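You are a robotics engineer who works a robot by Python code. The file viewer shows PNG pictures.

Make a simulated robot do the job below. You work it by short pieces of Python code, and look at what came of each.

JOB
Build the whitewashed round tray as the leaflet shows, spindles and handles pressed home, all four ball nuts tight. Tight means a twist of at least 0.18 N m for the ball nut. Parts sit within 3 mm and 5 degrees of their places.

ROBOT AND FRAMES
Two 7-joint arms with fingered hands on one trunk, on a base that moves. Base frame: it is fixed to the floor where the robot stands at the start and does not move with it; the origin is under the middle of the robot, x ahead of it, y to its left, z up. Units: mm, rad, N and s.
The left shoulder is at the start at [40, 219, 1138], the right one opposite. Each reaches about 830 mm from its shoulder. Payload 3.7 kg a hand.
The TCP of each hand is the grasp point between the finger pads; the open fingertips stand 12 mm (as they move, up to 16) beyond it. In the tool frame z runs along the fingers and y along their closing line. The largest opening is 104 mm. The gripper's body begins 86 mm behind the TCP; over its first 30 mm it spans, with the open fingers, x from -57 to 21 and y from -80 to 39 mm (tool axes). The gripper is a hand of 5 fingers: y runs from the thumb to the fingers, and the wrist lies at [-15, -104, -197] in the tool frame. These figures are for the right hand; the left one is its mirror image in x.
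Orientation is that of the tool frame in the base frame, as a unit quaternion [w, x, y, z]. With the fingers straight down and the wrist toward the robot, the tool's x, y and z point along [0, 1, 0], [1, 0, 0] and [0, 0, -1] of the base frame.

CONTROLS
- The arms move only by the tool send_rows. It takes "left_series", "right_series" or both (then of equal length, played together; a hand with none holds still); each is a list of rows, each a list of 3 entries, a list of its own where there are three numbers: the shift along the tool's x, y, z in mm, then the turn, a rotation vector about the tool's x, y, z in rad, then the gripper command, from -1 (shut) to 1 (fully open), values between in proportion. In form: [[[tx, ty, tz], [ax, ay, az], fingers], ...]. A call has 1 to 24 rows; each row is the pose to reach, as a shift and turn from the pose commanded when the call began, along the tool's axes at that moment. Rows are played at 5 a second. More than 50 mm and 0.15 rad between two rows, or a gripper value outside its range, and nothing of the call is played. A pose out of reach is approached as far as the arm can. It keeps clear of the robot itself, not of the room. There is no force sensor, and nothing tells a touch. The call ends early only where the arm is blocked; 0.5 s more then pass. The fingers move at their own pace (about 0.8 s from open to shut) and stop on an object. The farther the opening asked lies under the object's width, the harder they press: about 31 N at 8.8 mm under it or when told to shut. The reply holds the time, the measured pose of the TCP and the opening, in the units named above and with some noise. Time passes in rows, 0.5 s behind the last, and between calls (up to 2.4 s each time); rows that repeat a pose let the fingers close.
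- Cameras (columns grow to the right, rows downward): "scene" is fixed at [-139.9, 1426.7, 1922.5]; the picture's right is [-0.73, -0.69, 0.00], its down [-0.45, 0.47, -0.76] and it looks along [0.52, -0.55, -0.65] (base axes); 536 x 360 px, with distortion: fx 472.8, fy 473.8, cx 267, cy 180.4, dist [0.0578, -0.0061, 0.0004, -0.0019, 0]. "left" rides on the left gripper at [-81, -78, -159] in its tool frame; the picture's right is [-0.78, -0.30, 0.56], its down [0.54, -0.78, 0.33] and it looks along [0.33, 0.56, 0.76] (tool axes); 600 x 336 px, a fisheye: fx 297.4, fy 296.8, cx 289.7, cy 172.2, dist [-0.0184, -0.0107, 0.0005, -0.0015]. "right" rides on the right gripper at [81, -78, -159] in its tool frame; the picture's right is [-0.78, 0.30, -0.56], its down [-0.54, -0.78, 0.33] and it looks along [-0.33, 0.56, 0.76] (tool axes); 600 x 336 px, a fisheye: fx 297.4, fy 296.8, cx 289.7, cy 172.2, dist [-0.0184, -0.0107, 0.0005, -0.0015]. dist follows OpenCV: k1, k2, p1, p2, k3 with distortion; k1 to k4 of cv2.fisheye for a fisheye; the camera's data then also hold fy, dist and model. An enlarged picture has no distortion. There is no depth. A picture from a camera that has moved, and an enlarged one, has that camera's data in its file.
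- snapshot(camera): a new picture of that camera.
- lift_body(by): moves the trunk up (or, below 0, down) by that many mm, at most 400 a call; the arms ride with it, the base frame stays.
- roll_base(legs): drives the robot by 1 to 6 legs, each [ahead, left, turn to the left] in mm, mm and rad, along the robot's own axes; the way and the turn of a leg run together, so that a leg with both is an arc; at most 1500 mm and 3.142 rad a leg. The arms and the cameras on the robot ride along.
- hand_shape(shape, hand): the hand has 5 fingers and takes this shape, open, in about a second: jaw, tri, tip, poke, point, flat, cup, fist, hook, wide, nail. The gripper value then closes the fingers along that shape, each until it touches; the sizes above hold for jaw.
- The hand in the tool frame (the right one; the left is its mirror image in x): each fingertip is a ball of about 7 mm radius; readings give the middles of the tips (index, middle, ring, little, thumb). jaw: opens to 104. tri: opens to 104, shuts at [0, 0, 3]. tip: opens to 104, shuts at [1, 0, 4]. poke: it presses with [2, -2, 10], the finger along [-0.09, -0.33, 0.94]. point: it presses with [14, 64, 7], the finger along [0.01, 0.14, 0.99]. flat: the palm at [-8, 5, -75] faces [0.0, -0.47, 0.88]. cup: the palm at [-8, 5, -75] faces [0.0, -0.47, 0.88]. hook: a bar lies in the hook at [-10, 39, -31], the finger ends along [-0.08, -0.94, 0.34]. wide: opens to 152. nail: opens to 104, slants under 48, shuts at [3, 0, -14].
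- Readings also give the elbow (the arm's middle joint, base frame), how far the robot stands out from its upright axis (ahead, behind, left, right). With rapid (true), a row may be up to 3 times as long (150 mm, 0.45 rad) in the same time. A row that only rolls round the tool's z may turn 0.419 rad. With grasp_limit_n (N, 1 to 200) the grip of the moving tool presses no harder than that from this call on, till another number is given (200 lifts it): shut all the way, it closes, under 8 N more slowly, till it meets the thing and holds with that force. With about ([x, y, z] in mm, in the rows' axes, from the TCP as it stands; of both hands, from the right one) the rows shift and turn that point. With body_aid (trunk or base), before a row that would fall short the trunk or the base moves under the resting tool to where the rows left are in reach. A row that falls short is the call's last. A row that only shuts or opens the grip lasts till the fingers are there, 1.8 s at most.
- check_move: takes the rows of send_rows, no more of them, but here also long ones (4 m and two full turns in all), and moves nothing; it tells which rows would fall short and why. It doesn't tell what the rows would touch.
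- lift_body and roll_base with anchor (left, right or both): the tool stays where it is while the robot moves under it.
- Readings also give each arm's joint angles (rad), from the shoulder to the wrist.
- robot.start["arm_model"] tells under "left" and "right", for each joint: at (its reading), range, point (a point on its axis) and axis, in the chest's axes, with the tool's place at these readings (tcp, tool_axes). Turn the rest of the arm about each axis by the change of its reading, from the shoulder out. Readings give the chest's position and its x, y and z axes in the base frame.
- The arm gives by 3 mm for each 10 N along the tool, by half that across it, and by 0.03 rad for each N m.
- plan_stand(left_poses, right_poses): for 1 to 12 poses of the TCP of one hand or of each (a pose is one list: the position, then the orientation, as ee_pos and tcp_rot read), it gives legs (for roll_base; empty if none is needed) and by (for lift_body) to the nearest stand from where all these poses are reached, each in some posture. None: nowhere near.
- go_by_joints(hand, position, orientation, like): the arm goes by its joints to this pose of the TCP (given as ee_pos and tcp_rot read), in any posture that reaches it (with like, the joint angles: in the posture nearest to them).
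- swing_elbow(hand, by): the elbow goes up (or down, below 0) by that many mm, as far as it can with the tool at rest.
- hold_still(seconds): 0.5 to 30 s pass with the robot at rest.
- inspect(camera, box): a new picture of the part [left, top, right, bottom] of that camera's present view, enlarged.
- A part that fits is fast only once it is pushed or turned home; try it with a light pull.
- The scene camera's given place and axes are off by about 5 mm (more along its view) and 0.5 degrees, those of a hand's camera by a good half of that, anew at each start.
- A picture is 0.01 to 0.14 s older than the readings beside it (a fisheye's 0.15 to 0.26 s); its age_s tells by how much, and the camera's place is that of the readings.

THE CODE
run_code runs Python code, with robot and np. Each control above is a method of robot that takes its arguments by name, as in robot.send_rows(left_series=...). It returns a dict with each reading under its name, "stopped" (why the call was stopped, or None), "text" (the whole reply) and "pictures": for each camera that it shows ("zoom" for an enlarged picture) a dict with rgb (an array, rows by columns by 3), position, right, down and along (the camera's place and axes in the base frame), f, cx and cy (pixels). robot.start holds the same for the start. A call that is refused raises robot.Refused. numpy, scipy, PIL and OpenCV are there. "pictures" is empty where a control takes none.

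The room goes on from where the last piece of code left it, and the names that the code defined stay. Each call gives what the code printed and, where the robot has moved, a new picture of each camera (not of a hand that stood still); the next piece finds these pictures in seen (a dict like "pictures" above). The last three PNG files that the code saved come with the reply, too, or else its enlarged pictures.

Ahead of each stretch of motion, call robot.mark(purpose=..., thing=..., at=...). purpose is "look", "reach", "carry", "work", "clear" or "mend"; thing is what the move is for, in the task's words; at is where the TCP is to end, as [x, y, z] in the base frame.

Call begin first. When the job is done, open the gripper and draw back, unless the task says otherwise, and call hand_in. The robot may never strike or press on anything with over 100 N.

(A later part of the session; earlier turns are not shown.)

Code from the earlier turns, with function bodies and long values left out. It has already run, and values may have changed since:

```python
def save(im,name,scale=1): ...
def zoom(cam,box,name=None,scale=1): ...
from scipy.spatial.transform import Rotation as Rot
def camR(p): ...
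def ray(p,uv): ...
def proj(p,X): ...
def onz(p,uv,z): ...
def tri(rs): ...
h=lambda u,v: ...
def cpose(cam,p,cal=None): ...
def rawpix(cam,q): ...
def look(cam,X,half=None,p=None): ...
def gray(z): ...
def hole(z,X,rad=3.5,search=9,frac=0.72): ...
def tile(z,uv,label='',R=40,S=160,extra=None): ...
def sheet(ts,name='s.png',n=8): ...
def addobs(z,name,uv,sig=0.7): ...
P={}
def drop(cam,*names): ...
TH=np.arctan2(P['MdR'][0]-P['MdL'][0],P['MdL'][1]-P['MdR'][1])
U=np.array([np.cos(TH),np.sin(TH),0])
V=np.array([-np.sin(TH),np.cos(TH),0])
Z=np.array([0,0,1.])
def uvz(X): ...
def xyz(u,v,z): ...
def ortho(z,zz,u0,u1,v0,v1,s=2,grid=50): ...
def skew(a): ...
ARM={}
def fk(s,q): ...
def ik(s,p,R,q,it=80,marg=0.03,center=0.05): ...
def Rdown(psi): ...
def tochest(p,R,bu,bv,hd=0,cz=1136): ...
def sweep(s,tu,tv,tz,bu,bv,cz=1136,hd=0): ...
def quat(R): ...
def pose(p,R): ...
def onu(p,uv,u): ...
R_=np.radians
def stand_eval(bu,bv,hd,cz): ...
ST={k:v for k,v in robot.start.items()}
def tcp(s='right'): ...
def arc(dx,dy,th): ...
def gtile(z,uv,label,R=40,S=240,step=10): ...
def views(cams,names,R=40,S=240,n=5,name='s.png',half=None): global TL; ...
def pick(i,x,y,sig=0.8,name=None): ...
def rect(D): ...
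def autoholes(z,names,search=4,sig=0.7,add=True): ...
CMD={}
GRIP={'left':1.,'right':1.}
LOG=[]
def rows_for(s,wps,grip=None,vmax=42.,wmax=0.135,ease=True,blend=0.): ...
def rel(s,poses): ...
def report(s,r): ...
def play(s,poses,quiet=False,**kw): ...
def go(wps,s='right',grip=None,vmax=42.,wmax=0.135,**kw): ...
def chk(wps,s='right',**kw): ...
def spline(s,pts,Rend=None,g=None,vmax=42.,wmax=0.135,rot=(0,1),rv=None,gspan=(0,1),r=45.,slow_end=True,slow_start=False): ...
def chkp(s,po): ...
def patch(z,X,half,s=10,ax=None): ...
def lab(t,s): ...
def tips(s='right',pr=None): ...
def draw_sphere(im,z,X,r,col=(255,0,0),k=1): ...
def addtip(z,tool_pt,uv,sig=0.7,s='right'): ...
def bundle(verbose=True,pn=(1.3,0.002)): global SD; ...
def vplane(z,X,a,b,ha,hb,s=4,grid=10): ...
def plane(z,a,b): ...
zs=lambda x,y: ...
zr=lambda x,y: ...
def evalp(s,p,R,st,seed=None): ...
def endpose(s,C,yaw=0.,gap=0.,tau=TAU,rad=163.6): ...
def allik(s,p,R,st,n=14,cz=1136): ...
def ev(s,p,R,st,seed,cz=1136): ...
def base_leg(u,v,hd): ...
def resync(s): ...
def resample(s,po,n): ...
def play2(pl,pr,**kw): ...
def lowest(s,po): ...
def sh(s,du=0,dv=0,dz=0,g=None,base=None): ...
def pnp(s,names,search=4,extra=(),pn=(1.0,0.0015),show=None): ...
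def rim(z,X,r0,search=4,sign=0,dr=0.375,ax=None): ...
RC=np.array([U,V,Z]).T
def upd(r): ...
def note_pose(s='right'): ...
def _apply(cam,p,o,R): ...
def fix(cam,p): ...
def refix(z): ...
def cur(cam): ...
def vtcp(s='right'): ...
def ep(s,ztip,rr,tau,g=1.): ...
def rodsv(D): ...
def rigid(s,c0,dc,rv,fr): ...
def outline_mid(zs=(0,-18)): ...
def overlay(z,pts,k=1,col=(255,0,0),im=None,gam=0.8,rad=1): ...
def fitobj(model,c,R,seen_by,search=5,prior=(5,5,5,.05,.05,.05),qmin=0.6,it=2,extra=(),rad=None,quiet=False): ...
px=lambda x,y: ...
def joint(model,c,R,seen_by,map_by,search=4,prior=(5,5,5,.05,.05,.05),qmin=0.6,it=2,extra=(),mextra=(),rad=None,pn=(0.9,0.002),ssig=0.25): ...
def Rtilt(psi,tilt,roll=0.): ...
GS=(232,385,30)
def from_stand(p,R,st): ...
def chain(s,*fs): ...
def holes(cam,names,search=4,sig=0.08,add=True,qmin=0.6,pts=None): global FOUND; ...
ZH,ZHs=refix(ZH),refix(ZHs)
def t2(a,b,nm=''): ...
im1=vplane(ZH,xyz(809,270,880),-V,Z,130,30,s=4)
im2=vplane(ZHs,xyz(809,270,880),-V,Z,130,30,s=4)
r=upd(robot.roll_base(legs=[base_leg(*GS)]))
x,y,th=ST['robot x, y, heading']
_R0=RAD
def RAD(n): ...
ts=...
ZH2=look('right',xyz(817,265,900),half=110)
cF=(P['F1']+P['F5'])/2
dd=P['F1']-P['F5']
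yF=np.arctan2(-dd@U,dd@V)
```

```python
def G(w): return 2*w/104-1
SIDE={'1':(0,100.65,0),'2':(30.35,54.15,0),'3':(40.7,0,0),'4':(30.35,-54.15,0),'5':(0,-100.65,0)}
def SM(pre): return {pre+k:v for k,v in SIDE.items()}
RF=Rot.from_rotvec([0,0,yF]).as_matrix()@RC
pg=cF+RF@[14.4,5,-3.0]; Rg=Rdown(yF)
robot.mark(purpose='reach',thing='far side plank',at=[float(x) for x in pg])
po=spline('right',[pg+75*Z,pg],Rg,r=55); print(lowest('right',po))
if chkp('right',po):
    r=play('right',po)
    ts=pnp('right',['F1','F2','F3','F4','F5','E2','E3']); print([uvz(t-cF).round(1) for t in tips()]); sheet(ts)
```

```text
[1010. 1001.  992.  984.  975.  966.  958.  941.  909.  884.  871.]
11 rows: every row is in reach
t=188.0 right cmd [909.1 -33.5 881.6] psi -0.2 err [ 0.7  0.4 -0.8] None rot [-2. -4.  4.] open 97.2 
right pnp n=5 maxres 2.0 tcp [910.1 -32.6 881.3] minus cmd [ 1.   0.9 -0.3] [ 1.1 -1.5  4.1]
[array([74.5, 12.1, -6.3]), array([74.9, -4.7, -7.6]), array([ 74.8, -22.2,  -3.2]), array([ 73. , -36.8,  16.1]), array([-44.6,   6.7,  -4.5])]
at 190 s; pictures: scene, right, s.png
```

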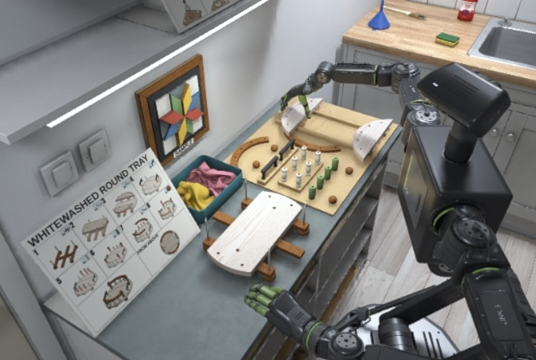

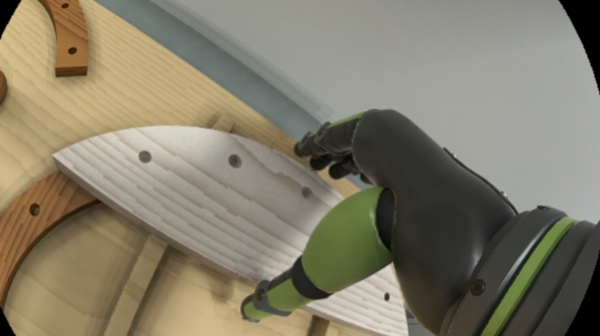

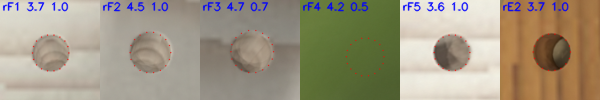

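```python
g=G(78)
r=play('right',[sh('right',-0.8,0,-0.3,g),sh('right',-0.8,0,-0.3,g),sh('right',-0.8,0,-0.3,g)],grasp_limit_n=200)
robot.mark(purpose='carry',thing='far side plank',at=[float(x) for x in xyz(815,604,905)])
r=play('right',[sh('right',0,0,dz) for dz in(3,10,22,35)]); print(ST['right_fingertips'])
cS,RS,ts=joint(SM('F'),cF+35*Z,RF,{'right':['F1','F2','F3','F5'],'scene':['F1','F2','F5']},{'right':['E2','A5','A4']},search=5,prior=(4,4,4,.05,.08,.05)); sheet(ts,n=10)
print([(RS.T@(t-cS)).round(1) for t in tips()])
```

```text
t=193.6 right cmd [908.3 -33.5 881.3] psi -0.2 err [1.7 0.5 0.3] None rot [-2. -4.  4.] open 87.4 
t=194.8 right cmd [908.3 -33.5 916.3] psi -0.2 err [0.  0.2 0.7] None rot [-0. -3.  4.] open 87.8 
[[5.7, 48.7, 4.4], [-11.4, 48.9, 3.0], [-28.3, 48.7, 0.1], [-43.0, 47.3, -13.9], [0.2, -48.4, 3.8]]
part [896.03 -38.69 917.82] rot mrad [ -3.2  18.9 -16.9] sd [0.3 0.2 0.5] [4. 6. 2.] res {'rF1': 0.6, 'rF2': 2.2, 'rF3': 0.8, 'rF5': 0.2, 'sF1': 2.0, 'rE2': 0.8, 'rA5': 0.9, 'rA4': 0.9}
  right tcp [909.2 -32.8 914. ] minus cmd [ 0.9  0.7 -2.4] [-4.  3.  4.]
[array([61.8, 12.7, -7.2]), array([62.3, -4.4, -5.8]), array([ 62.3, -21.3,  -2.9]), array([ 61. , -36. ,  11.1]), array([-35.2,   5.5,  -8.2])]
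at 195 s; pictures: scene, right, s.png
```

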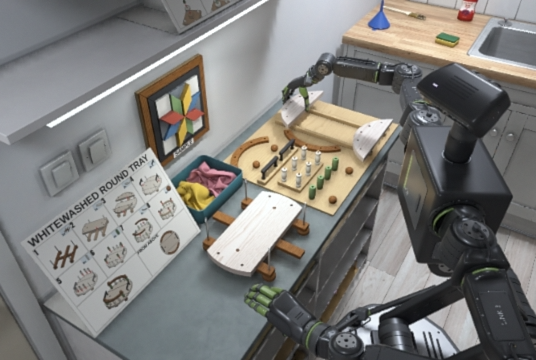

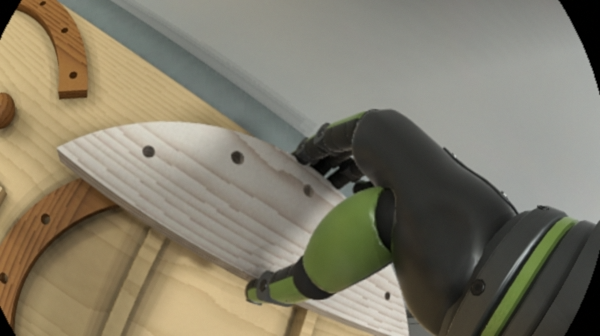

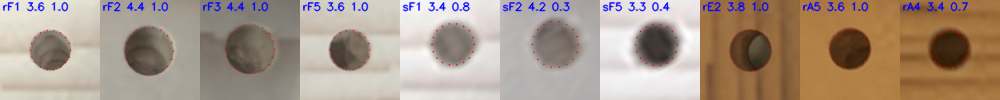

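```python
def inhand(c,R,s='right'):
    p,Rt=vtcp(s); return Rt.T@(c-p),Rt.T@R
def tool_for(c,R,ih): Rt=R@ih[1].T; return c-Rt@ih[0],Rt
IH=inhand(cS,RS); print(IH[0])
za=look('scene',xyz(930,600,900),half=190); zb=look('left',xyz(900,600,900),half=130)
save(za['rgb'],'a.png',2); save(zb['rgb'],'b.png',1.5)
```

```text
[ -5.91 -13.22  -3.81]
at 195 s; pictures: a.png, b.png
```

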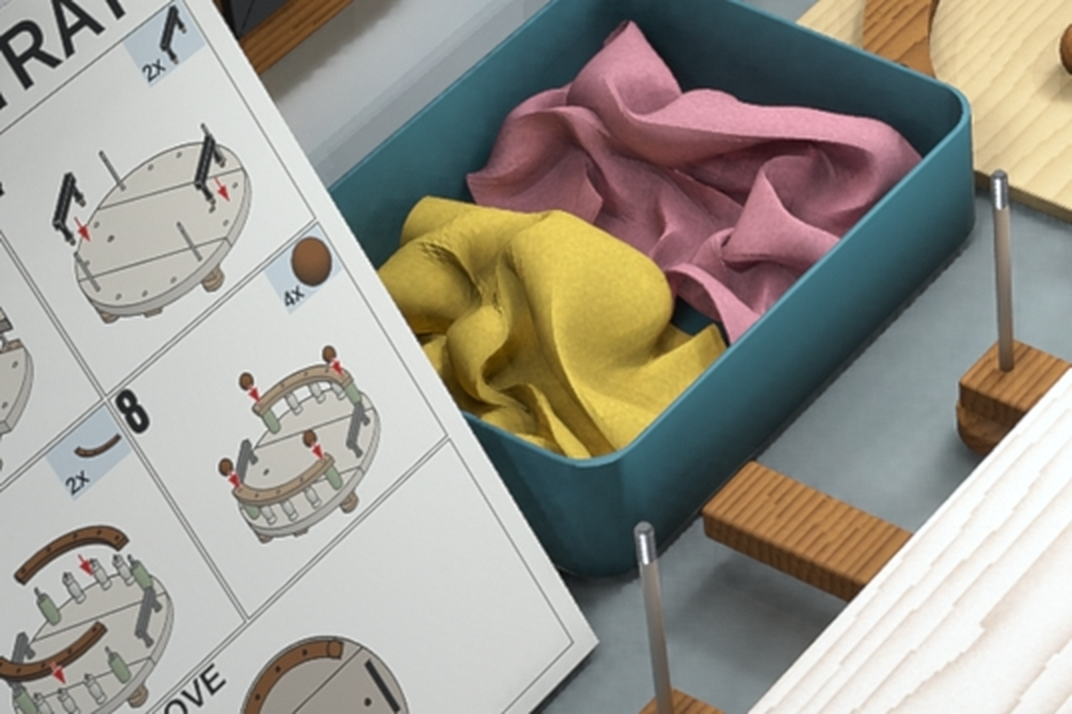

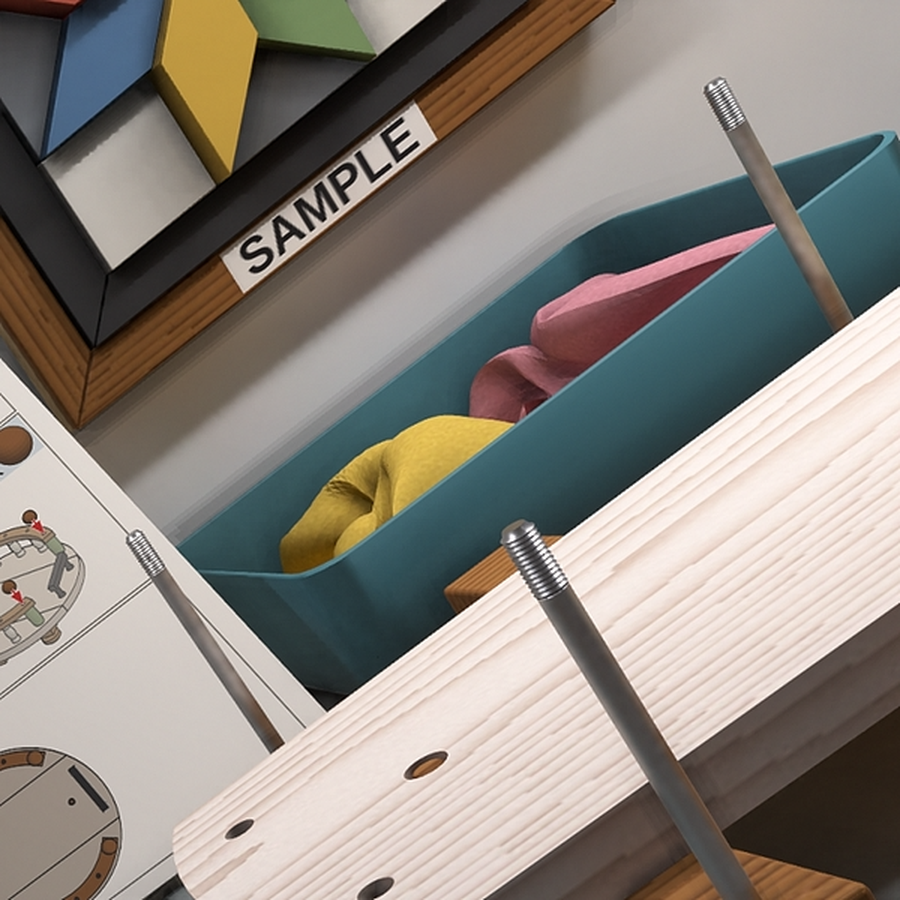

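```python
k15=lambda x,y:((x+.5)/1.5-.5,(y+.5)/1.5-.5)
n=plane(zb,k15(400,510),k15(850,178))
for uv in [(650,433),(800,281),(940,141)]:
    o,d=ray(za,h(*uv)); t=n@(zb['position']-o)/(n@d); print(uvz(o+t*d))
cFar=(P['RfL']+P['RfR'])/2; dd=P['RfL']-P['RfR']; yawT=np.arctan2(-dd@U,dd@V); RT=Rot.from_rotvec([0,0,yawT]).as_matrix()@RC; print(uvz(cFar),yawT)
pt,Rt=tool_for(cFar+(18+9)*Z,RF@Rot.from_rotvec([0,0,yawT-yF]).as_matrix(),IH); print(uvz(pt),uvz(Rt[:,2]))
po=spline('right',[CMD['right'][0]+xyz(-25,60,90),pt+xyz(0,-150,14),pt+12*Z,pt],Rt,r=70,slow_start=True); print(np.array([uvz(p[0]) for p in po]).round()); chkp('right',po)
```

```text
[868.54 612.83 903.54]
[871.77 520.02 901.12]
[874.27 426.95 898.9 ]
[799.11 598.32 967.97] -0.004171290066135969
[812.31 604.4  991.37] [ 0.02 -0.   -1.  ]
[[ 906.  -28.  925.]
 [ 902.  -18.  939.]
 [ 896.   -4.  959.]
 [ 889.   18.  982.]
 [ 880.   52. 1000.]
 [ 872.   92. 1006.]
 [ 866.  132. 1006.]
 [ 859.  172. 1006.]
 [ 852.  212. 1006.]
 [ 846.  252. 1006.]
 [ 839.  293. 1006.]
 [ 832.  333. 1006.]
 [ 826.  373. 1006.]
 [ 820.  413. 1005.]
 [ 815.  454. 1005.]
 [ 813.  494. 1005.]
 [ 812.  535. 1004.]
 [ 812.  573. 1004.]
 [ 812.  600. 1003.]
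 [ 812.  604.  991.]]
20 rows: every row is in reach
at 195 s; pictures: scene
```

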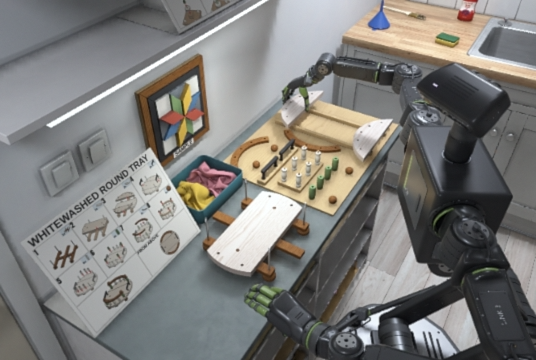

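```python
r=play('right',po)
cS,RS,ts=joint(SM('F'),cFar+27*Z,RT,{'right':['F1','F2','F3','F5'],'scene':['F1','F2','F5']},{'right':['TMdL','TMhLf','TMhLn','RnL'],'scene':['RnL','RnR','TMhLn']},search=5,prior=(4,4,4,.05,.08,.05)); sheet(ts,n=14)
print('want',uvz(cFar),yawT*1000)
za=look('left',xyz(799,650,975),half=75); zb=look('left',xyz(799,498,975),half=50)
save(np.hstack([za['rgb'],zb['rgb']]),'b.png')
```

```text
t=199.9 right cmd [812.3 604.4 991.4] psi 0.7 err [0.1 0.5 1.4] None rot [ 2.  2. -3.] open 88.1 
part [799.22 598.7  995.3 ] rot mrad [ 4.4 -1.6 -4.2] sd [0.2 0.2 0.4] [3. 6. 2.] res {'rF1': 0.4, 'rF2': 1.5, 'rF3': 0.8, 'rF5': 0.2, 'sF1': 0.2, 'sF2': 0.4, 'rTMdL': 0.7, 'rTMhLf': 0.7, 'rTMhLn': 0.2, 'sRnL': 0.6, 'sRnR': 0.4, 'sTMhLn': 0.0}
  right tcp [812.2 605.1 992.1] minus cmd [-0.1  0.7  0.7] [ 1.  2. -1.]
want [799.11 598.32 967.97] -4.1712900661359695
at 200 s; pictures: scene, right, s.png, b.png
```

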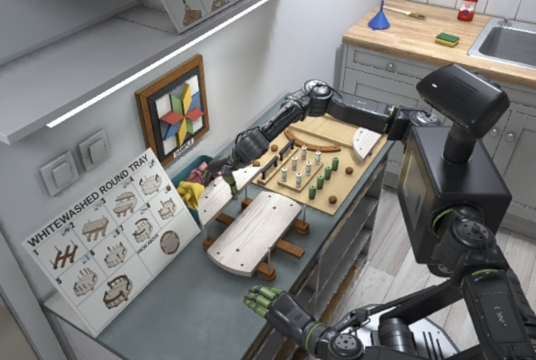

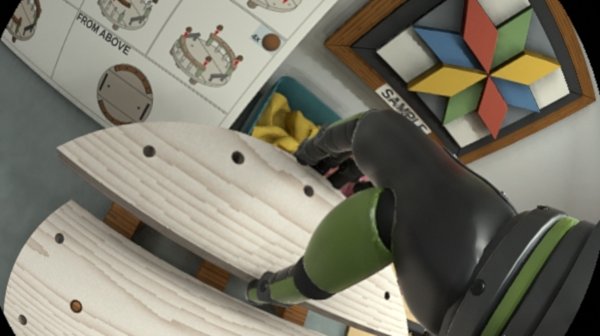

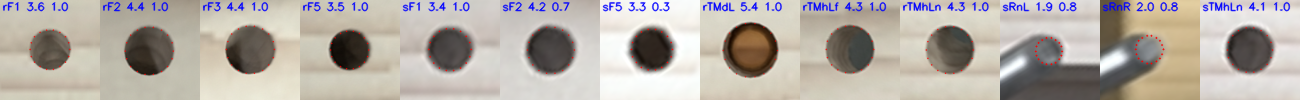

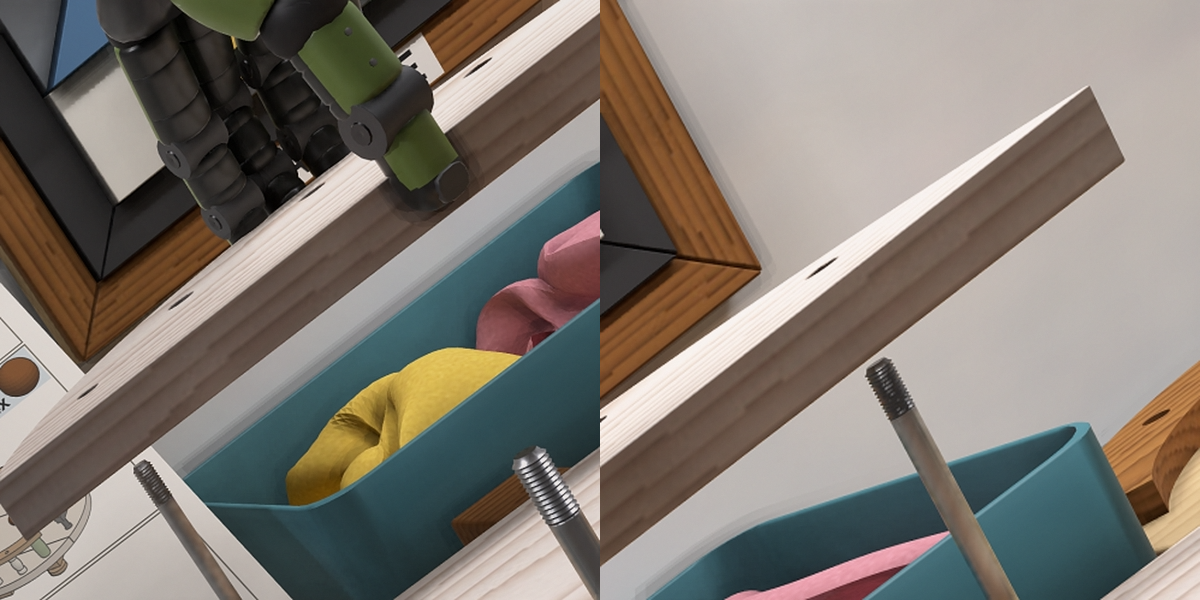

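```python
rv=Rot.from_matrix(RT@RS.T).as_rotvec(); dc=cFar+xyz(0.1,0,6)-cS
r=play('right',rigid('right',cS,dc,rv,[(1,0.2),(1,0.38),(1,0.52),(1,0.66),(1,0.82),(1,1)]))
cS,RS,ts=joint(SM('F'),cFar+6*Z,RT,{'right':['F1','F2','F3','F5'],'scene':['F1','F2','F5']},{'right':['TMdL','TMhLf','TMhLn'],'scene':['RnL','RnR','TMhLn']},search=4,prior=(4,4,4,.05,.08,.05)); sheet(ts,n=14)
```

```text
t=201.5 right cmd [812.3 604.  970. ] psi 0.7 err [ 1.  -0.1  0.6] None rot [ 7.  0. -3.] open 88.1 
part [799.99 597.6  974.31] rot mrad [ 4.8 -2.1 -5.4] sd [0.2 0.2 0.4] [3. 6. 2.] res {'rF1': 0.7, 'rF2': 0.7, 'rF3': 0.9, 'rF5': 0.3, 'sF1': 0.1, 'sF2': 0.4, 'rTMdL': 0.8, 'rTMhLf': 0.4, 'rTMhLn': 0.8, 'sRnL': 0.6, 'sRnR': 0.2, 'sTMhLn': 0.0}
  right tcp [812.9 604.  971.4] minus cmd [ 0.6 -0.   1.4] [ 7.  2. -1.]
at 201 s; pictures: scene, right, s.png
```

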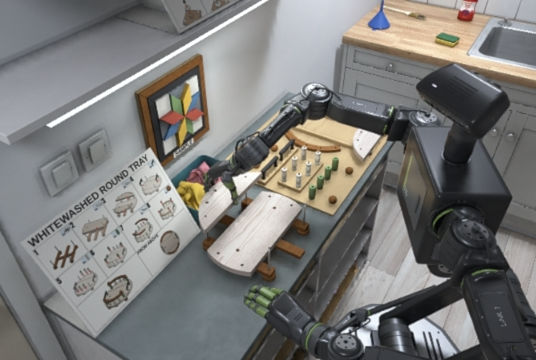

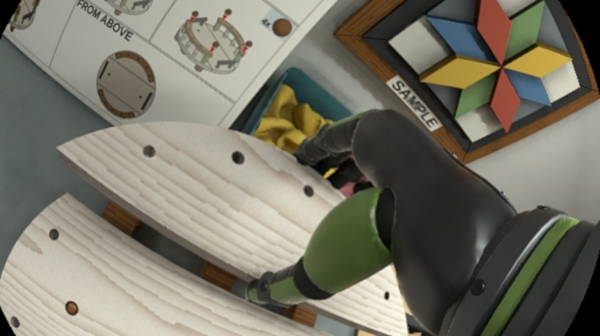

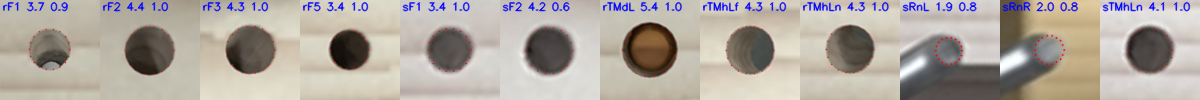

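```python
dc=np.r_[(cFar+xyz(0.35,0,0))[:2],918.5]-cS; rv=Rot.from_matrix(RT@RS.T).as_rotvec()*0.7
r=play('right',rigid('right',cS,dc,rv,[(0.8,0.14),(0.8,0.34),(0.8,0.55),(0.8,0.74),(0.8,0.9),(0.8,1)]))
cS,RS,ts=joint(SM('F'),cS+dc,RT,{'right':['F2','F3'],'scene':['F2','F4']},{'right':['TMdL','TMhLf','TMhLn','RfL'],'scene':['RnL','RnR','TMhLn','RfL','RfR']},search=3,prior=(2,2,4,.01,.02,.004)); sheet(ts,n=14)
print([uvz(t).round(1) for t in tips()])
z=look('right',tips()[0]+xyz(5,5,0),half=35); zb=look('left',xyz(769,640,900),half=70); save(np.hstack([(255*(z['rgb']/255.)**0.7),zb['rgb']]),'b.png')
```

```text
t=202.9 right cmd [811.9 604.6 914.1] psi 0.8 err [0.7 0.3 0.8] None rot [-1.  1. -1.] open 88.1 
part [799.4  599.01 920.02] rot mrad [-6.9 -6.5 -4. ] sd [0.3 0.2 0.9] [ 6. 19.  3.] res {'rF2': 0.4, 'rF3': 0.2, 'sF2': 1.4, 'rTMdL': 0.9, 'rTMhLf': 0.2, 'rRfL': 1.1, 'sRnL': 0.8, 'sRnR': 0.7, 'sTMhLn': 0.0, 'sRfL': 0.6}
  right tcp [812.5 605.2 916.8] minus cmd [0.6 0.6 2.7] [-0.  2.  1.]
[array([861.6, 610.5, 912.8]), array([861.6, 594.4, 914.5]), array([859.6, 578. , 917.1]), array([860.2, 562.9, 931.6]), array([764.1, 604.6, 912. ])]
at 203 s; pictures: scene, right, s.png, b.png
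```

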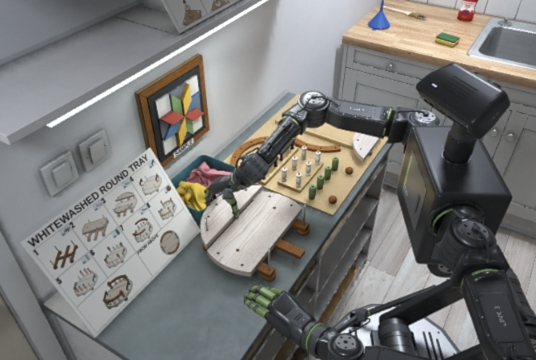

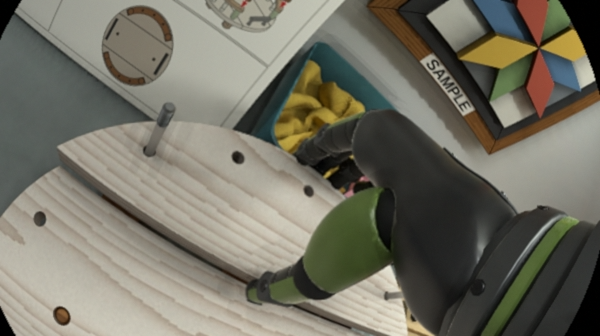

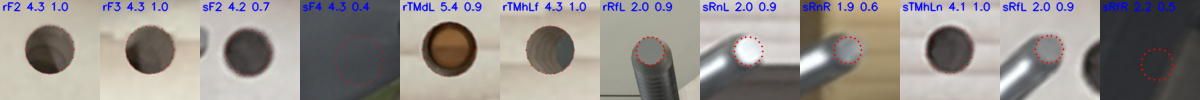

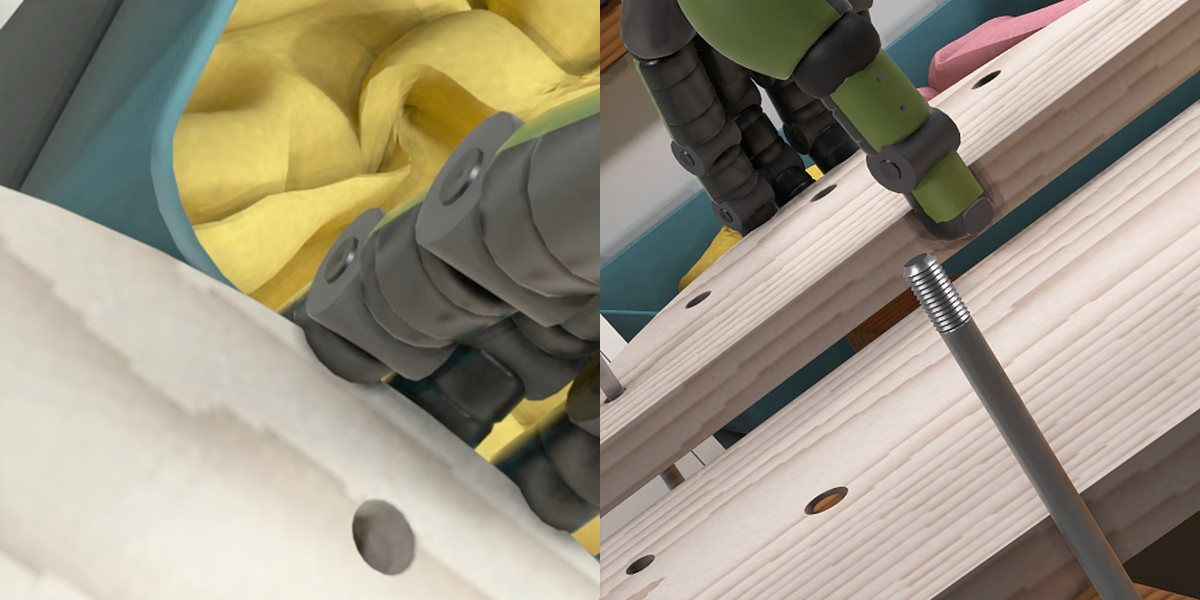

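```python
r=play('right',[sh('right',0,-0.3,-3.5),sh('right',0,-0.3,-7),sh('right',0,-0.3,-7)])
robot.mark(purpose='clear',thing='far side plank',at=[float(x) for x in CMD['right'][0]+80*Z])
r=play('right',[sh('right',-1,0,0.5,G(94)),sh('right',-2,0,3,G(94)),sh('right',-2,0,12,G(94)),sh('right',-3,0,35,1),sh('right',-10,0,70,1),sh('right',-25,-10,95,1)])
cS,RS,ts=joint(SM('F'),np.r_[cFar[:2],895.5],RT,{'right':['F2','F3'],'scene':['F2','F3','F4']},{'right':['TMdL','TMhLf','TMhLn','RfL'],'scene':['RnL','RnR','TMhLn','RfL']},search=4,prior=(2,2,4,.02,.05,.01)); sheet(ts,n=14)
save(look('left',xyz(769,660,895),half=110)['rgb'],'b.png',1.5)
```

```text
t=203.6 right cmd [811.9 604.3 907.1] psi 0.8 err [-0.8 -0.4  0.9] None rot [-2. -3. -1.] open 88.1 
t=205.3 right cmd [ 786.9  594.3 1002.1] psi 0.8 err [-0.6 -1.5  0.8] None rot [-1. -2. -4.] open 101.7 
part [799.3  598.2  895.46] rot mrad [-4.1 -4.2  1.4] sd [0.2 0.2 1.7] [10. 42.  4.] res {'rF2': 0.3, 'rF3': 0.0, 'sF2': 0.5, 'sF3': 0.3, 'rTMdL': 0.6, 'rTMhLf': 0.8, 'rTMhLn': 0.4, 'rRfL': 1.1, 'sRnR': 0.2, 'sTMhLn': 0.1, 'sRfL': 2.1}
  right tcp [ 787.2  594.2 1002.3] minus cmd [ 0.3 -0.1  0.2] [ 1. -3. -1.]
at 205 s; pictures: scene, right, s.png, b.png
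```

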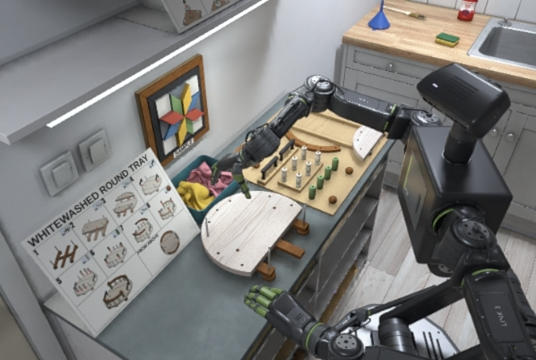

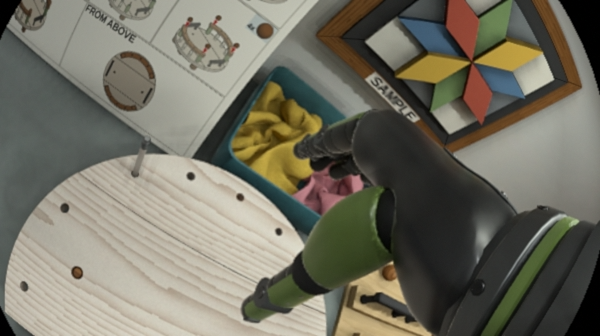

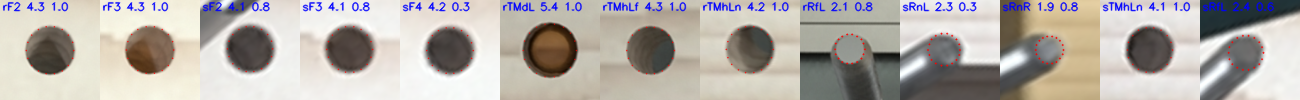

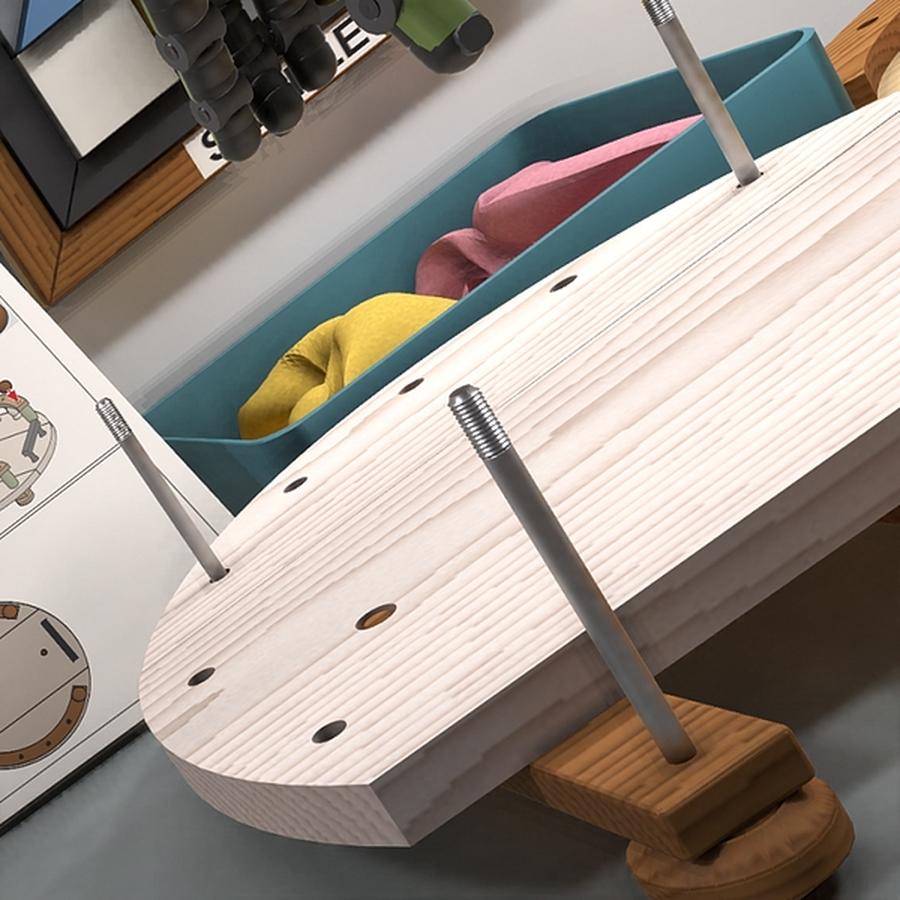

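```python
cN=(P['N1']+P['N5'])/2; dd=P['N1']-P['N5']; yN=np.arctan2(-dd@U,dd@V); RN=Rot.from_rotvec([0,0,yN]).as_matrix()@RC; print(uvz(cN),yN)
pg=cN+RN@[13.8,5,-3.2]; Rg=Rdown(yN)
robot.mark(purpose='reach',thing='near side plank',at=[float(x) for x in pg])
po=spline('right',[xyz(740,400,1005),pg+xyz(0,0,95),pg],Rg,r=70); print(lowest('right',po))
if chkp('right',po):
    r=play('right',po); print(ST['right_joint angles'],ST['right_elbow'])
    ts=pnp('right',['N1','N2','N3','N5','G4']); print([uvz(t-cN).round(1) for t in tips()]); sheet(ts)
```

```text
[589.89 -37.25 884.6 ] -0.004323480900716172
[993. 993. 994. 994. 993. 992. 989. 987. 984. 981. 979. 976. 974. 971. 966. 945. 910. 884. 870.]
19 rows: right hand would fall short: row 9, 10, 11, 12, 13, 14, 15, 16, 17, 18, 19 (row 9: joint 4 at its end (1 is at the shoulder); short by 19.0 mm and 0.0 rad; another posture of the arm reaches the last pose; with body_aid the robot looks for a place from which the rows are in reach)
at 205 s; pictures: scene
```

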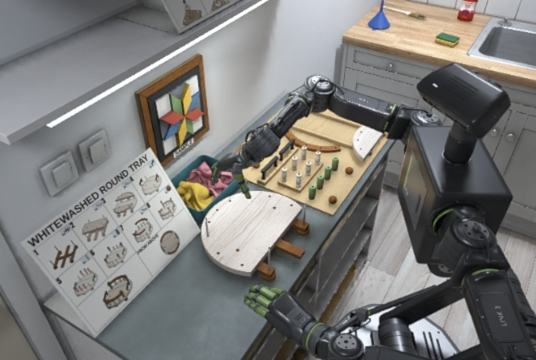

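```python
po=spline('right',[xyz(790,380,1005),xyz(770,90,985),pg+xyz(0,0,85),pg],Rg,r=110); print(lowest('right',po)); ok=chkp('right',po)
cNear=(P['RnL']+P['RnR'])/2; RTn=Rot.from_rotvec([0,0,np.pi]).as_matrix()@RT; pt=cNear+RTn@[13.8,5,27-3.5]
carry=lambda s:spline(s,[CMD[s][0]+xyz(5,0,125),xyz(680,130,1012),xyz(660,400,1008),pt+xyz(10,-40,14),pt+12*Z,pt],rv=[0,0,np.pi+yawT-yN],rot=(0.1,0.86),r=80,slow_start=True)
pc=chain('right',po,carry); chkp('right',pc); chkp('right',pc[:-8])
```

```text
[993. 993. 993. 993. 993. 991. 989. 987. 984. 981. 978. 975. 971. 968. 964. 960. 943. 910. 884. 870.]
20 rows: right hand would fall short: row 17, 18, 19, 20 (row 17: joint 2 at its end (1 is at the shoulder); short by 15.0 mm and 0.0 rad; another posture of the arm reaches the last pose; with body_aid the robot looks for a place from which the rows are in reach)
Traceback (most recent call last):
  File "code78", line 5, in <module>
    pc=chain('right',po,carry); chkp('right',pc); chkp('right',pc[:-8])
  File "code62", line 12, in chain
    po=f(s) if callable(f) else f; out+=po; CMD[s]=(po[-1][0],po[-1][1]); GRIP[s]=po[-1][2]
       ~^^^
  File "code78", line 4, in <lambda>
    carry=lambda s:spline(s,[CMD[s][0]+xyz(5,0,125),xyz(680,130,1012),xyz(660,400,1008),pt+xyz(10,-40,14),pt+12*Z,pt],rv=[0,0,np.pi+yawT-yN],rot=(0.1,0.86),r=80,slow_start=True)
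                   ~~~~~~^^^^^^^^^^^^^^^^^^^^^^^^^^^^^^^^^^^^^^^^^^^^^^^^^^^^^^^^^^^^^^^^^^^^^^^^^^^^^^^^^^^^^^^^^^^^^^^^^^^^^^^^^^^^^^^^^^^^^^^^^^^^^^^^^^^^^^^^^^^^^^^^^^^^^^^^
  File "code21", line 66, in spline
    out.append((p,Rot.from_rotvec(rv*y).as_matrix()@R0,g0+(g-g0)*np.clip((x-gspan[0])/(gspan[1]-gspan[0]),0,1)))
                                  ~~^~
TypeError: can't multiply sequence by non-int of type 'numpy.float64'
at 205 s; pictures: scene
```

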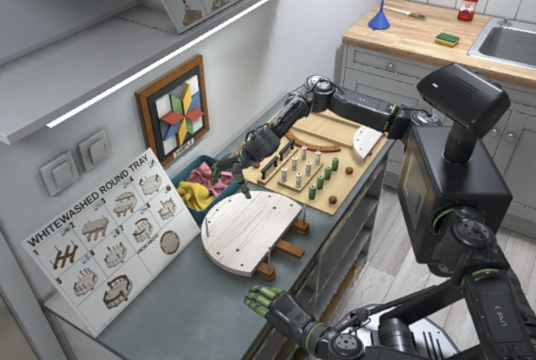

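```python
L_=[l for l in LOG if l[0]=='right'][-1]; CMD['right']=(L_[2].copy(),L_[3].copy()); GRIP['right']=1.; print(uvz(CMD['right'][0]),uvz(tcp()[0]))
def chain(s,*fs):
    keep=(CMD[s],GRIP[s]); out=[]
    try:
        for f in fs:
            po=f(s) if callable(f) else f; out+=po; CMD[s]=(po[-1][0],po[-1][1]); GRIP[s]=po[-1][2]
    finally: CMD[s],GRIP[s]=keep
    return out
x,y,th=ST['robot x, y, heading']; b=uvz([x,y,0]); NOW=(b[0],b[1],np.degrees(th-TH)); print(NOW,ST['right_joint angles'],ST['chest position'],ST['right_elbow'])
for cz in(1136,1225):
  for dz in(0,120):
    for o in allik('right',pg+dz*Z,Rg,NOW,n=12,cz=cz): print(cz,dz,o[0],round(o[1],2),o[2].round())
```

```text
[ 786.87  594.28 1002.15] [ 786.23  592.75 1002.9 ]
(np.float64(228.07239277664922), np.float64(389.8919127824196), np.float64(30.189197160076557)) [1.782, 0.367, -1.66, 1.485, 1.108, -1.611, 1.606] [145.5, 428.1, 1131.5] [605.8, 414.7, 1194.5]
1136 0 [-0.71  0.32  1.5   2.25  1.11 -1.58 -0.16] 0.26 [-151. -340. -226.]
1136 0 [-0.5   0.31  1.55  2.25 -2.12  1.77  2.88] 0.13 [-103. -337. -260.]
1136 0 [ 0.78  2.53 -1.79  2.25  0.3  -0.06  1.52] 0.03 [-140. -420.  173.]
1136 0 [ 2.04  0.68  1.72  2.25 -1.15 -1.49 -2.52] 0.26 [ 248. -437.  104.]
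1136 120 [2.38 0.43 1.34 2.25 1.61 1.41 0.85] 0.26 [ 228. -372.  206.]
1136 120 [ 2.34  0.44  1.33  2.25 -1.52 -1.45 -2.29] 0.26 [ 235. -375.  197.]
1225 0 [-0.59  0.14  1.35  2.14  0.94 -1.43 -0.38] 0.37 [-130. -286. -261.]
1225 0 [ 1.09  2.35 -2.1   2.14 -0.01 -0.2   1.63] 0.21 [-154. -459.   87.]
1225 0 [2.34 0.97 1.9  2.14 2.1  1.13 0.29] 0.37 [ 160. -495.  108.]
1225 0 [-0.4   0.11  1.45  2.14 -2.29  1.59  2.63] 0.37 [ -80. -276. -290.]
1225 0 [-0.17  2.11 -1.57  2.14  2.05  0.81  0.07] 0.37 [  62. -505.  143.]
1225 120 [-0.75  0.39  1.57  2.27  1.18 -1.64 -0.09] 0.24 [-156. -361. -210.]
1225 120 [-0.56  0.39  1.6   2.27 -2.04  1.81  2.97] 0.03 [-113. -361. -242.]
1225 120 [-0.18  2.53 -1.64  2.27  1.7   0.78  0.49] 0.04 [  82. -421.  244.]
at 205 s; pictures: none, as the robot has not moved
```

```python
pg=cN+RN@[14.6,-5,-3.2]; yaw_now=np.arctan2(CMD['right'][1][:,1]@V,CMD['right'][1][:,1]@U)
RTn=Rot.from_rotvec([0,0,np.pi]).as_matrix()@RT; pt=cNear+RTn@[14.6,-5,27-3.5]
for sg in(1,-1):
    po=spline('right',[xyz(700,400,1005),xyz(640,150,990),pg+xyz(0,0,85),pg],rv=np.array([0,0,sg*np.pi+yN-yaw_now]),rot=(0,0.85),r=90); print(sg); chkp('right',po)
    carry=lambda s:spline(s,[CMD[s][0]+xyz(5,0,125),xyz(680,130,1012),xyz(700,400,1008),pt+xyz(10,-40,14),pt+12*Z,pt],rv=np.array([0,0,-sg*np.pi+yawT-yN]),rot=(0.1,0.86),r=80,slow_start=True)
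    pc=chain('right',po,carry); chkp('right',pc)
```

```text
1
27 rows: every row is in reach
58 rows: right hand would fall short: row 23, 24 (row 23: joint 1, 2 at its end (1 is at the shoulder); short by 95.0 mm and 0.14 rad; another posture of the arm reaches the last pose; with body_aid the robot looks for a place from which the rows are in reach)
-1
28 rows: right hand would fall short: row 11, 12, 13, 14, 15, 16, 17, 18, 19, 20, 21, 22, 23, 24 (row 11: joint 3, 7 at its end (1 is at the shoulder); short by 18.0 mm and 0.087 rad; another posture of the arm reaches the last pose; with body_aid the robot looks for a place from which the rows are in reach)
59 rows: right hand would fall short: row 6, 7, 8, 9, 10, 11, 12, 13, 14, 15, 16, 17, 18 (row 6: joint 3, 7 at its end (1 is at the shoulder); short by 43.0 mm and 0.209 rad; another posture of the arm reaches the last pose; with body_aid the robot looks for a place from which the rows are in reach)
at 205 s; pictures: scene
```

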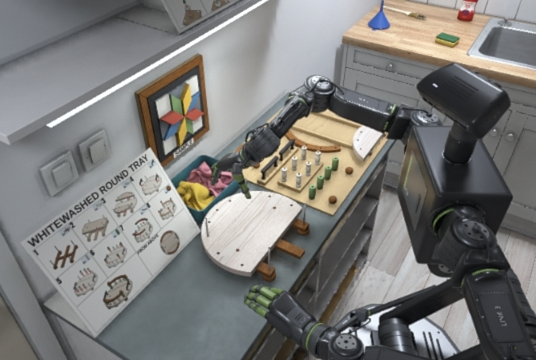

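```python
T2=dict(nearT=(576,594,910,0),nearH=(576,594,1000,0),h1=(817,324,895,0),h2=(817,204,895,0),hTL=(695,737,930,90),hTR=(695,461,930,90),hTLh=(695,737,1010,90),railA=(978,262,858,0),railAT=(840,600,990,0),railB=(783,116,858,90),railBT=(550,600,990,180),spF=(830,654,930,30),spN=(550,600,930,60),sp=(697,197,890,0),sl=(636,353,880,30),B1=(570,336,865,60),B2=(585,171,865,0))
seedA=np.array(ST['right_joint angles'])
def stand2(st,cz=1136):
    out={}; a=ARM['right']
    for n,(u,v,z,ps) in T2.items():
        q=seedA.copy()
        for s_ in ([ps] if ps<60 else [45,ps] if ps<100 else [45,110,ps]): q,e,pts=ik('right',*tochest(xyz(u,v,z),Rdown(R_(s_)),st[0],st[1],R_(st[2]),cz),q,it=45)
        m=np.minimum(q-a['lo'],a['hi']-q); out[n]=(round(e),round(float(m.min()),2),int(m.argmin()))
    return out
for st in [(160,520,25),(160,520,35),(160,560,35),(140,520,40),(185,560,30),(160,480,35)]:
    o=stand2(st); print(st,{n:x for n,x in o.items() if x[0]>2 or x[1]<0.25})
    print('   rods',[sweep('right',u,v,985,st[0],st[1],1136,R_(st[2]))[0] for u,v in[(799,699),(799,498),(591,700),(591,499)]])
```

```text
(160, 520, 25) {'spN': (0, 0.18, 3), 'sl': (0, 0.17, 3), 'B1': (0, 0.16, 3), 'B2': (0, 0.16, 3)}
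   rods [[-45, 90], [-90, 135], [-90, 195], [-75, 255]]
(160, 520, 35) {'nearT': (0, 0.15, 3), 'nearH': (0, 0.17, 3), 'spN': (0, 0.04, 3), 'sl': (0, 0.09, 3), 'B1': (0, 0.1, 3), 'B2': (0, 0.12, 1)}
   rods [[-60, 120], [-90, 150], [-75, 210], 'n']
(160, 560, 35) {'nearT': (0, 0.03, 3), 'nearH': (0, 0.05, 3), 'railB': (14, 0.03, 3), 'spN': (39, 0.03, 3), 'sl': (0, 0.14, 3), 'B1': (0, 0.18, 3), 'B2': (0, 0.08, 1)}
   rods [[-75, 135], [-105, 150], [-75, 225], 'n']
(140, 520, 40) {'nearT': (0, 0.12, 3), 'nearH': (0, 0.14, 3), 'railB': (1, 0.11, 3), 'spN': (0, 0.03, 3), 'sl': (0, 0.13, 3), 'B1': (0, 0.15, 3), 'B2': (0, 0.06, 1)}
   rods [[-60, 120], [-90, 135], [-75, 210], 'n']
(185, 560, 30) {'nearT': (0, 0.05, 3), 'nearH': (0, 0.07, 3), 'railB': (0, 0.24, 5), 'spN': (44, 0.03, 3), 'sl': (0, 0.09, 3), 'B1': (0, 0.12, 3), 'B2': (0, 0.13, 1)}
   rods [[-75, 135], [-105, 150], [-75, 225], 'n']
(160, 480, 35) {'spN': (0, 0.13, 3), 'sl': (0, 0.06, 3), 'B1': (0, 0.04, 3), 'B2': (0, 0.05, 3)}
   rods [[-45, 105], [-90, 150], [-75, 195], [-60, 0]]
at 205 s; pictures: none, as the robot has not moved
```

```python
for k in('railA','railAT','railB','railBT','B1','B2'): T2.pop(k)
T2.update(spF2=(830,654,1000,30),slF=(799,699,1000,30),slN=(591,499,930,30),spN2=(560,545,930,30),spN3=(560,654,930,30))
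for st in [(150,580,10),(150,550,15),(130,560,15),(160,560,10),(160,530,15)]:
    o=stand2(st); print(st,{n:x for n,x in o.items() if x[0]>2 or x[1]<0.33})
```

```text
(150, 580, 10) {'spN': (0, 0.32, 3), 'slN': (0, 0.22, 3), 'spN2': (0, 0.17, 3)}
(150, 550, 15) {'spN': (0, 0.3, 3), 'slN': (0, 0.18, 3), 'spN2': (0, 0.15, 3)}
(130, 560, 15) {'slN': (0, 0.24, 3), 'spN2': (0, 0.19, 3)}
(160, 560, 10) {'spN': (0, 0.32, 3), 'slN': (0, 0.21, 3), 'spN2': (0, 0.17, 3)}
(160, 530, 15) {'spN': (0, 0.31, 3), 'sl': (0, 0.29, 3), 'slN': (0, 0.17, 3), 'spN2': (0, 0.15, 3)}
at 205 s; pictures: none, as the robot has not moved
```

```python
G2=(140,560,13)
robot.mark(purpose='reach',thing='near side plank',at=[float(x) for x in pg])
po=spline('right',[xyz(700,400,1005),xyz(640,150,990),pg+xyz(0,0,85),pg],rv=np.array([0,0,np.pi+yN-yaw_now]),rot=(0,0.85),r=90); print(lowest('right',po))
r=play('right',po); print(ST['right_joint angles'],ST['right_elbow'])
ts=pnp('right',['N1','N2','N3','N4','N5']); print([uvz(t-cN).round(1) for t in tips()]); sheet(ts)
```

```text
[992. 993. 993. 993. 994. 994. 994. 993. 992. 991. 990. 989. 987. 985. 984. 982. 980. 977. 975. 972. 969. 966. 962. 947. 912. 885. 871.]
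t=209.2 right cmd [662.4 243.2 995.6] psi 108.3 err [-0.3  1.2 -0.4] None rot [ 3.  0. -5.] open 101.7 
t=213.2 right cmd [604.5 -42.3 881.4] psi 179.8 err [ 1.5  0.5 -0.1] None rot [ 4. -6. -1.] open 101.7 
[0.778, 1.995, -1.3, 1.756, 1.983, -1.698, -2.906] [465.6, 14.5, 1216.1]
right pnp n=3 maxres 0.4 tcp [606.  -41.3 881.2] minus cmd [ 1.6  1.1 -0.2] [ 3.  -5.9  0.3]
[array([-42.4,  -9.6,  -6.1]), array([-42.7,   6.9,  -6.5]), array([-44.2,  24. ,  -2.4]), array([-40.9,  39.1,  16.9]), array([75.6, -4.6, -4.7])]
at 213 s; pictures: scene, right, s.png
```

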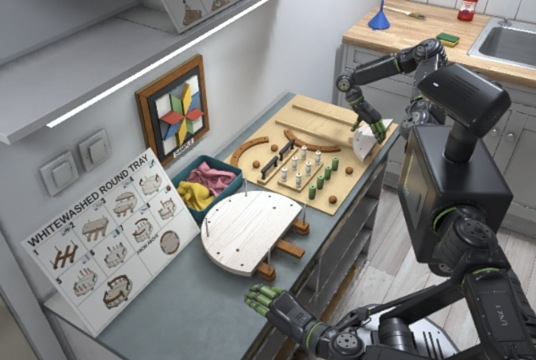

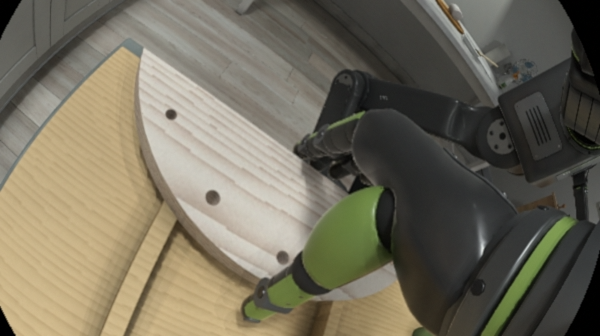

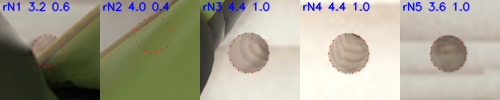

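```python
g=G(78)
r=play('right',[sh('right',-1.8,-3,-0.5,G(100)),sh('right',-1.8,-3,-0.5,g),sh('right',-1.8,-3,-0.5,g),sh('right',-1.8,-3,-0.5,g)])
robot.mark(purpose='carry',thing='near side plank',at=[float(x) for x in xyz(576,604,908)])
r=play('right',[sh('right',0,0,dz) for dz in(3,10,22,35)]); print(ST['right_fingertips'])
cS,RS,ts=joint(SM('N'),cN+35*Z,RN,{'right':['N3','N4','N5'],'scene':['N1','N2']},{},search=5,prior=(3,3,1.5,.03,.03,.05)); sheet(ts,n=10)
print([(RS.T@(t-cS)).round(1) for t in tips()]); IH=inhand(cS,RS); print(IH[0])
```

```text
t=214.5 right cmd [602.7 -45.3 880.9] psi 179.8 err [-0.   0.5 -0.1] None rot [ 3. -4. -1.] open 90.0 
t=215.7 right cmd [602.7 -45.3 915.9] psi 179.8 err [ 0.3 -1.4 -1. ] None rot [ 4. -9. -1.] open 88.8 
[[6.4, 49.3, 3.7], [-10.7, 50.2, 4.2], [-26.9, 49.4, 0.4], [-42.3, 47.9, -14.1], [-0.2, -49.3, 3.6]]
part [588.31 -37.97 918.96] rot mrad [ -0.1 -19.6  -9.1] sd [0.4 0.8 0.6] [4. 9. 3.] res {'rN3': 0.2, 'rN4': 0.5, 'rN5': 0.2, 'sN1': 0.2, 'sN2': 0.4}
  right tcp [603.8 -44.9 915.1] minus cmd [ 1.1  0.4 -0.8] [ 4. -8. -1.]
[array([-33.9, -13.4,  -6.7]), array([-34.9,   3.7,  -7. ]), array([-34.1,  19.9,  -3. ]), array([-32.3,  35.1,  11.6]), array([64.6, -6.4, -9. ])]
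[-6.95 15.5  -3.67]
at 216 s; pictures: scene, right, s.png
```

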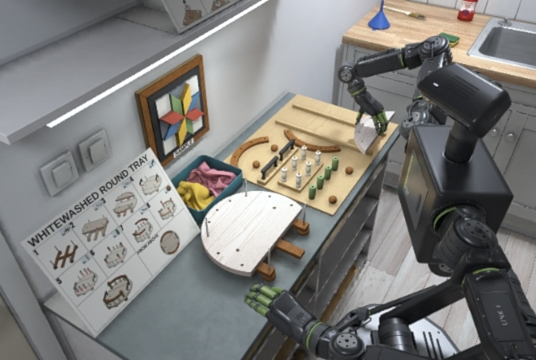

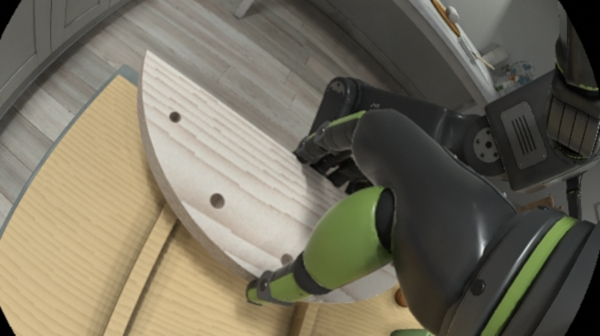

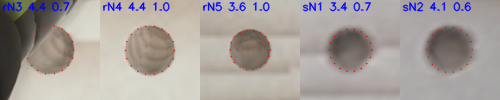

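```python
pt,Rt=tool_for(cNear+42*Z,RTn,IH); p1,R1_=from_stand(pt,Rt,G2); print(uvz(pt),uvz(p1))
rv=Rot.from_matrix(R1_@CMD['right'][1].T).as_rotvec(); print(rv)
po=spline('right',[CMD['right'][0]+xyz(5,10,100),xyz(660,150,1010),xyz(670,380,1008),p1],R1_,rot=(0.1,1),r=80,slow_start=True)
if rv[2]<0 and chkp('right',po):
    r=play('right',po); print(ST['right_joint angles'])
    r=upd(robot.roll_base(legs=[base_leg(*G2)])); x,y,th=ST['robot x, y, heading']; print(r['stopped'],ST['clock'],uvz([x,y,0]),np.degrees(th-TH))
    resync('left');resync('right')
```

```text
[ 575.47  606.1  1005.87] [ 630.46  562.63 1005.87]
[ 0.02  0.   -2.84]
26 rows: right hand would fall short: row 23, 24 (row 23: joint 1, 2 at its end (1 is at the shoulder); short by 22.0 mm and 0.087 rad; another posture of the arm reaches the last pose; with body_aid the robot looks for a place from which the rows are in reach)
at 216 s; pictures: scene
```

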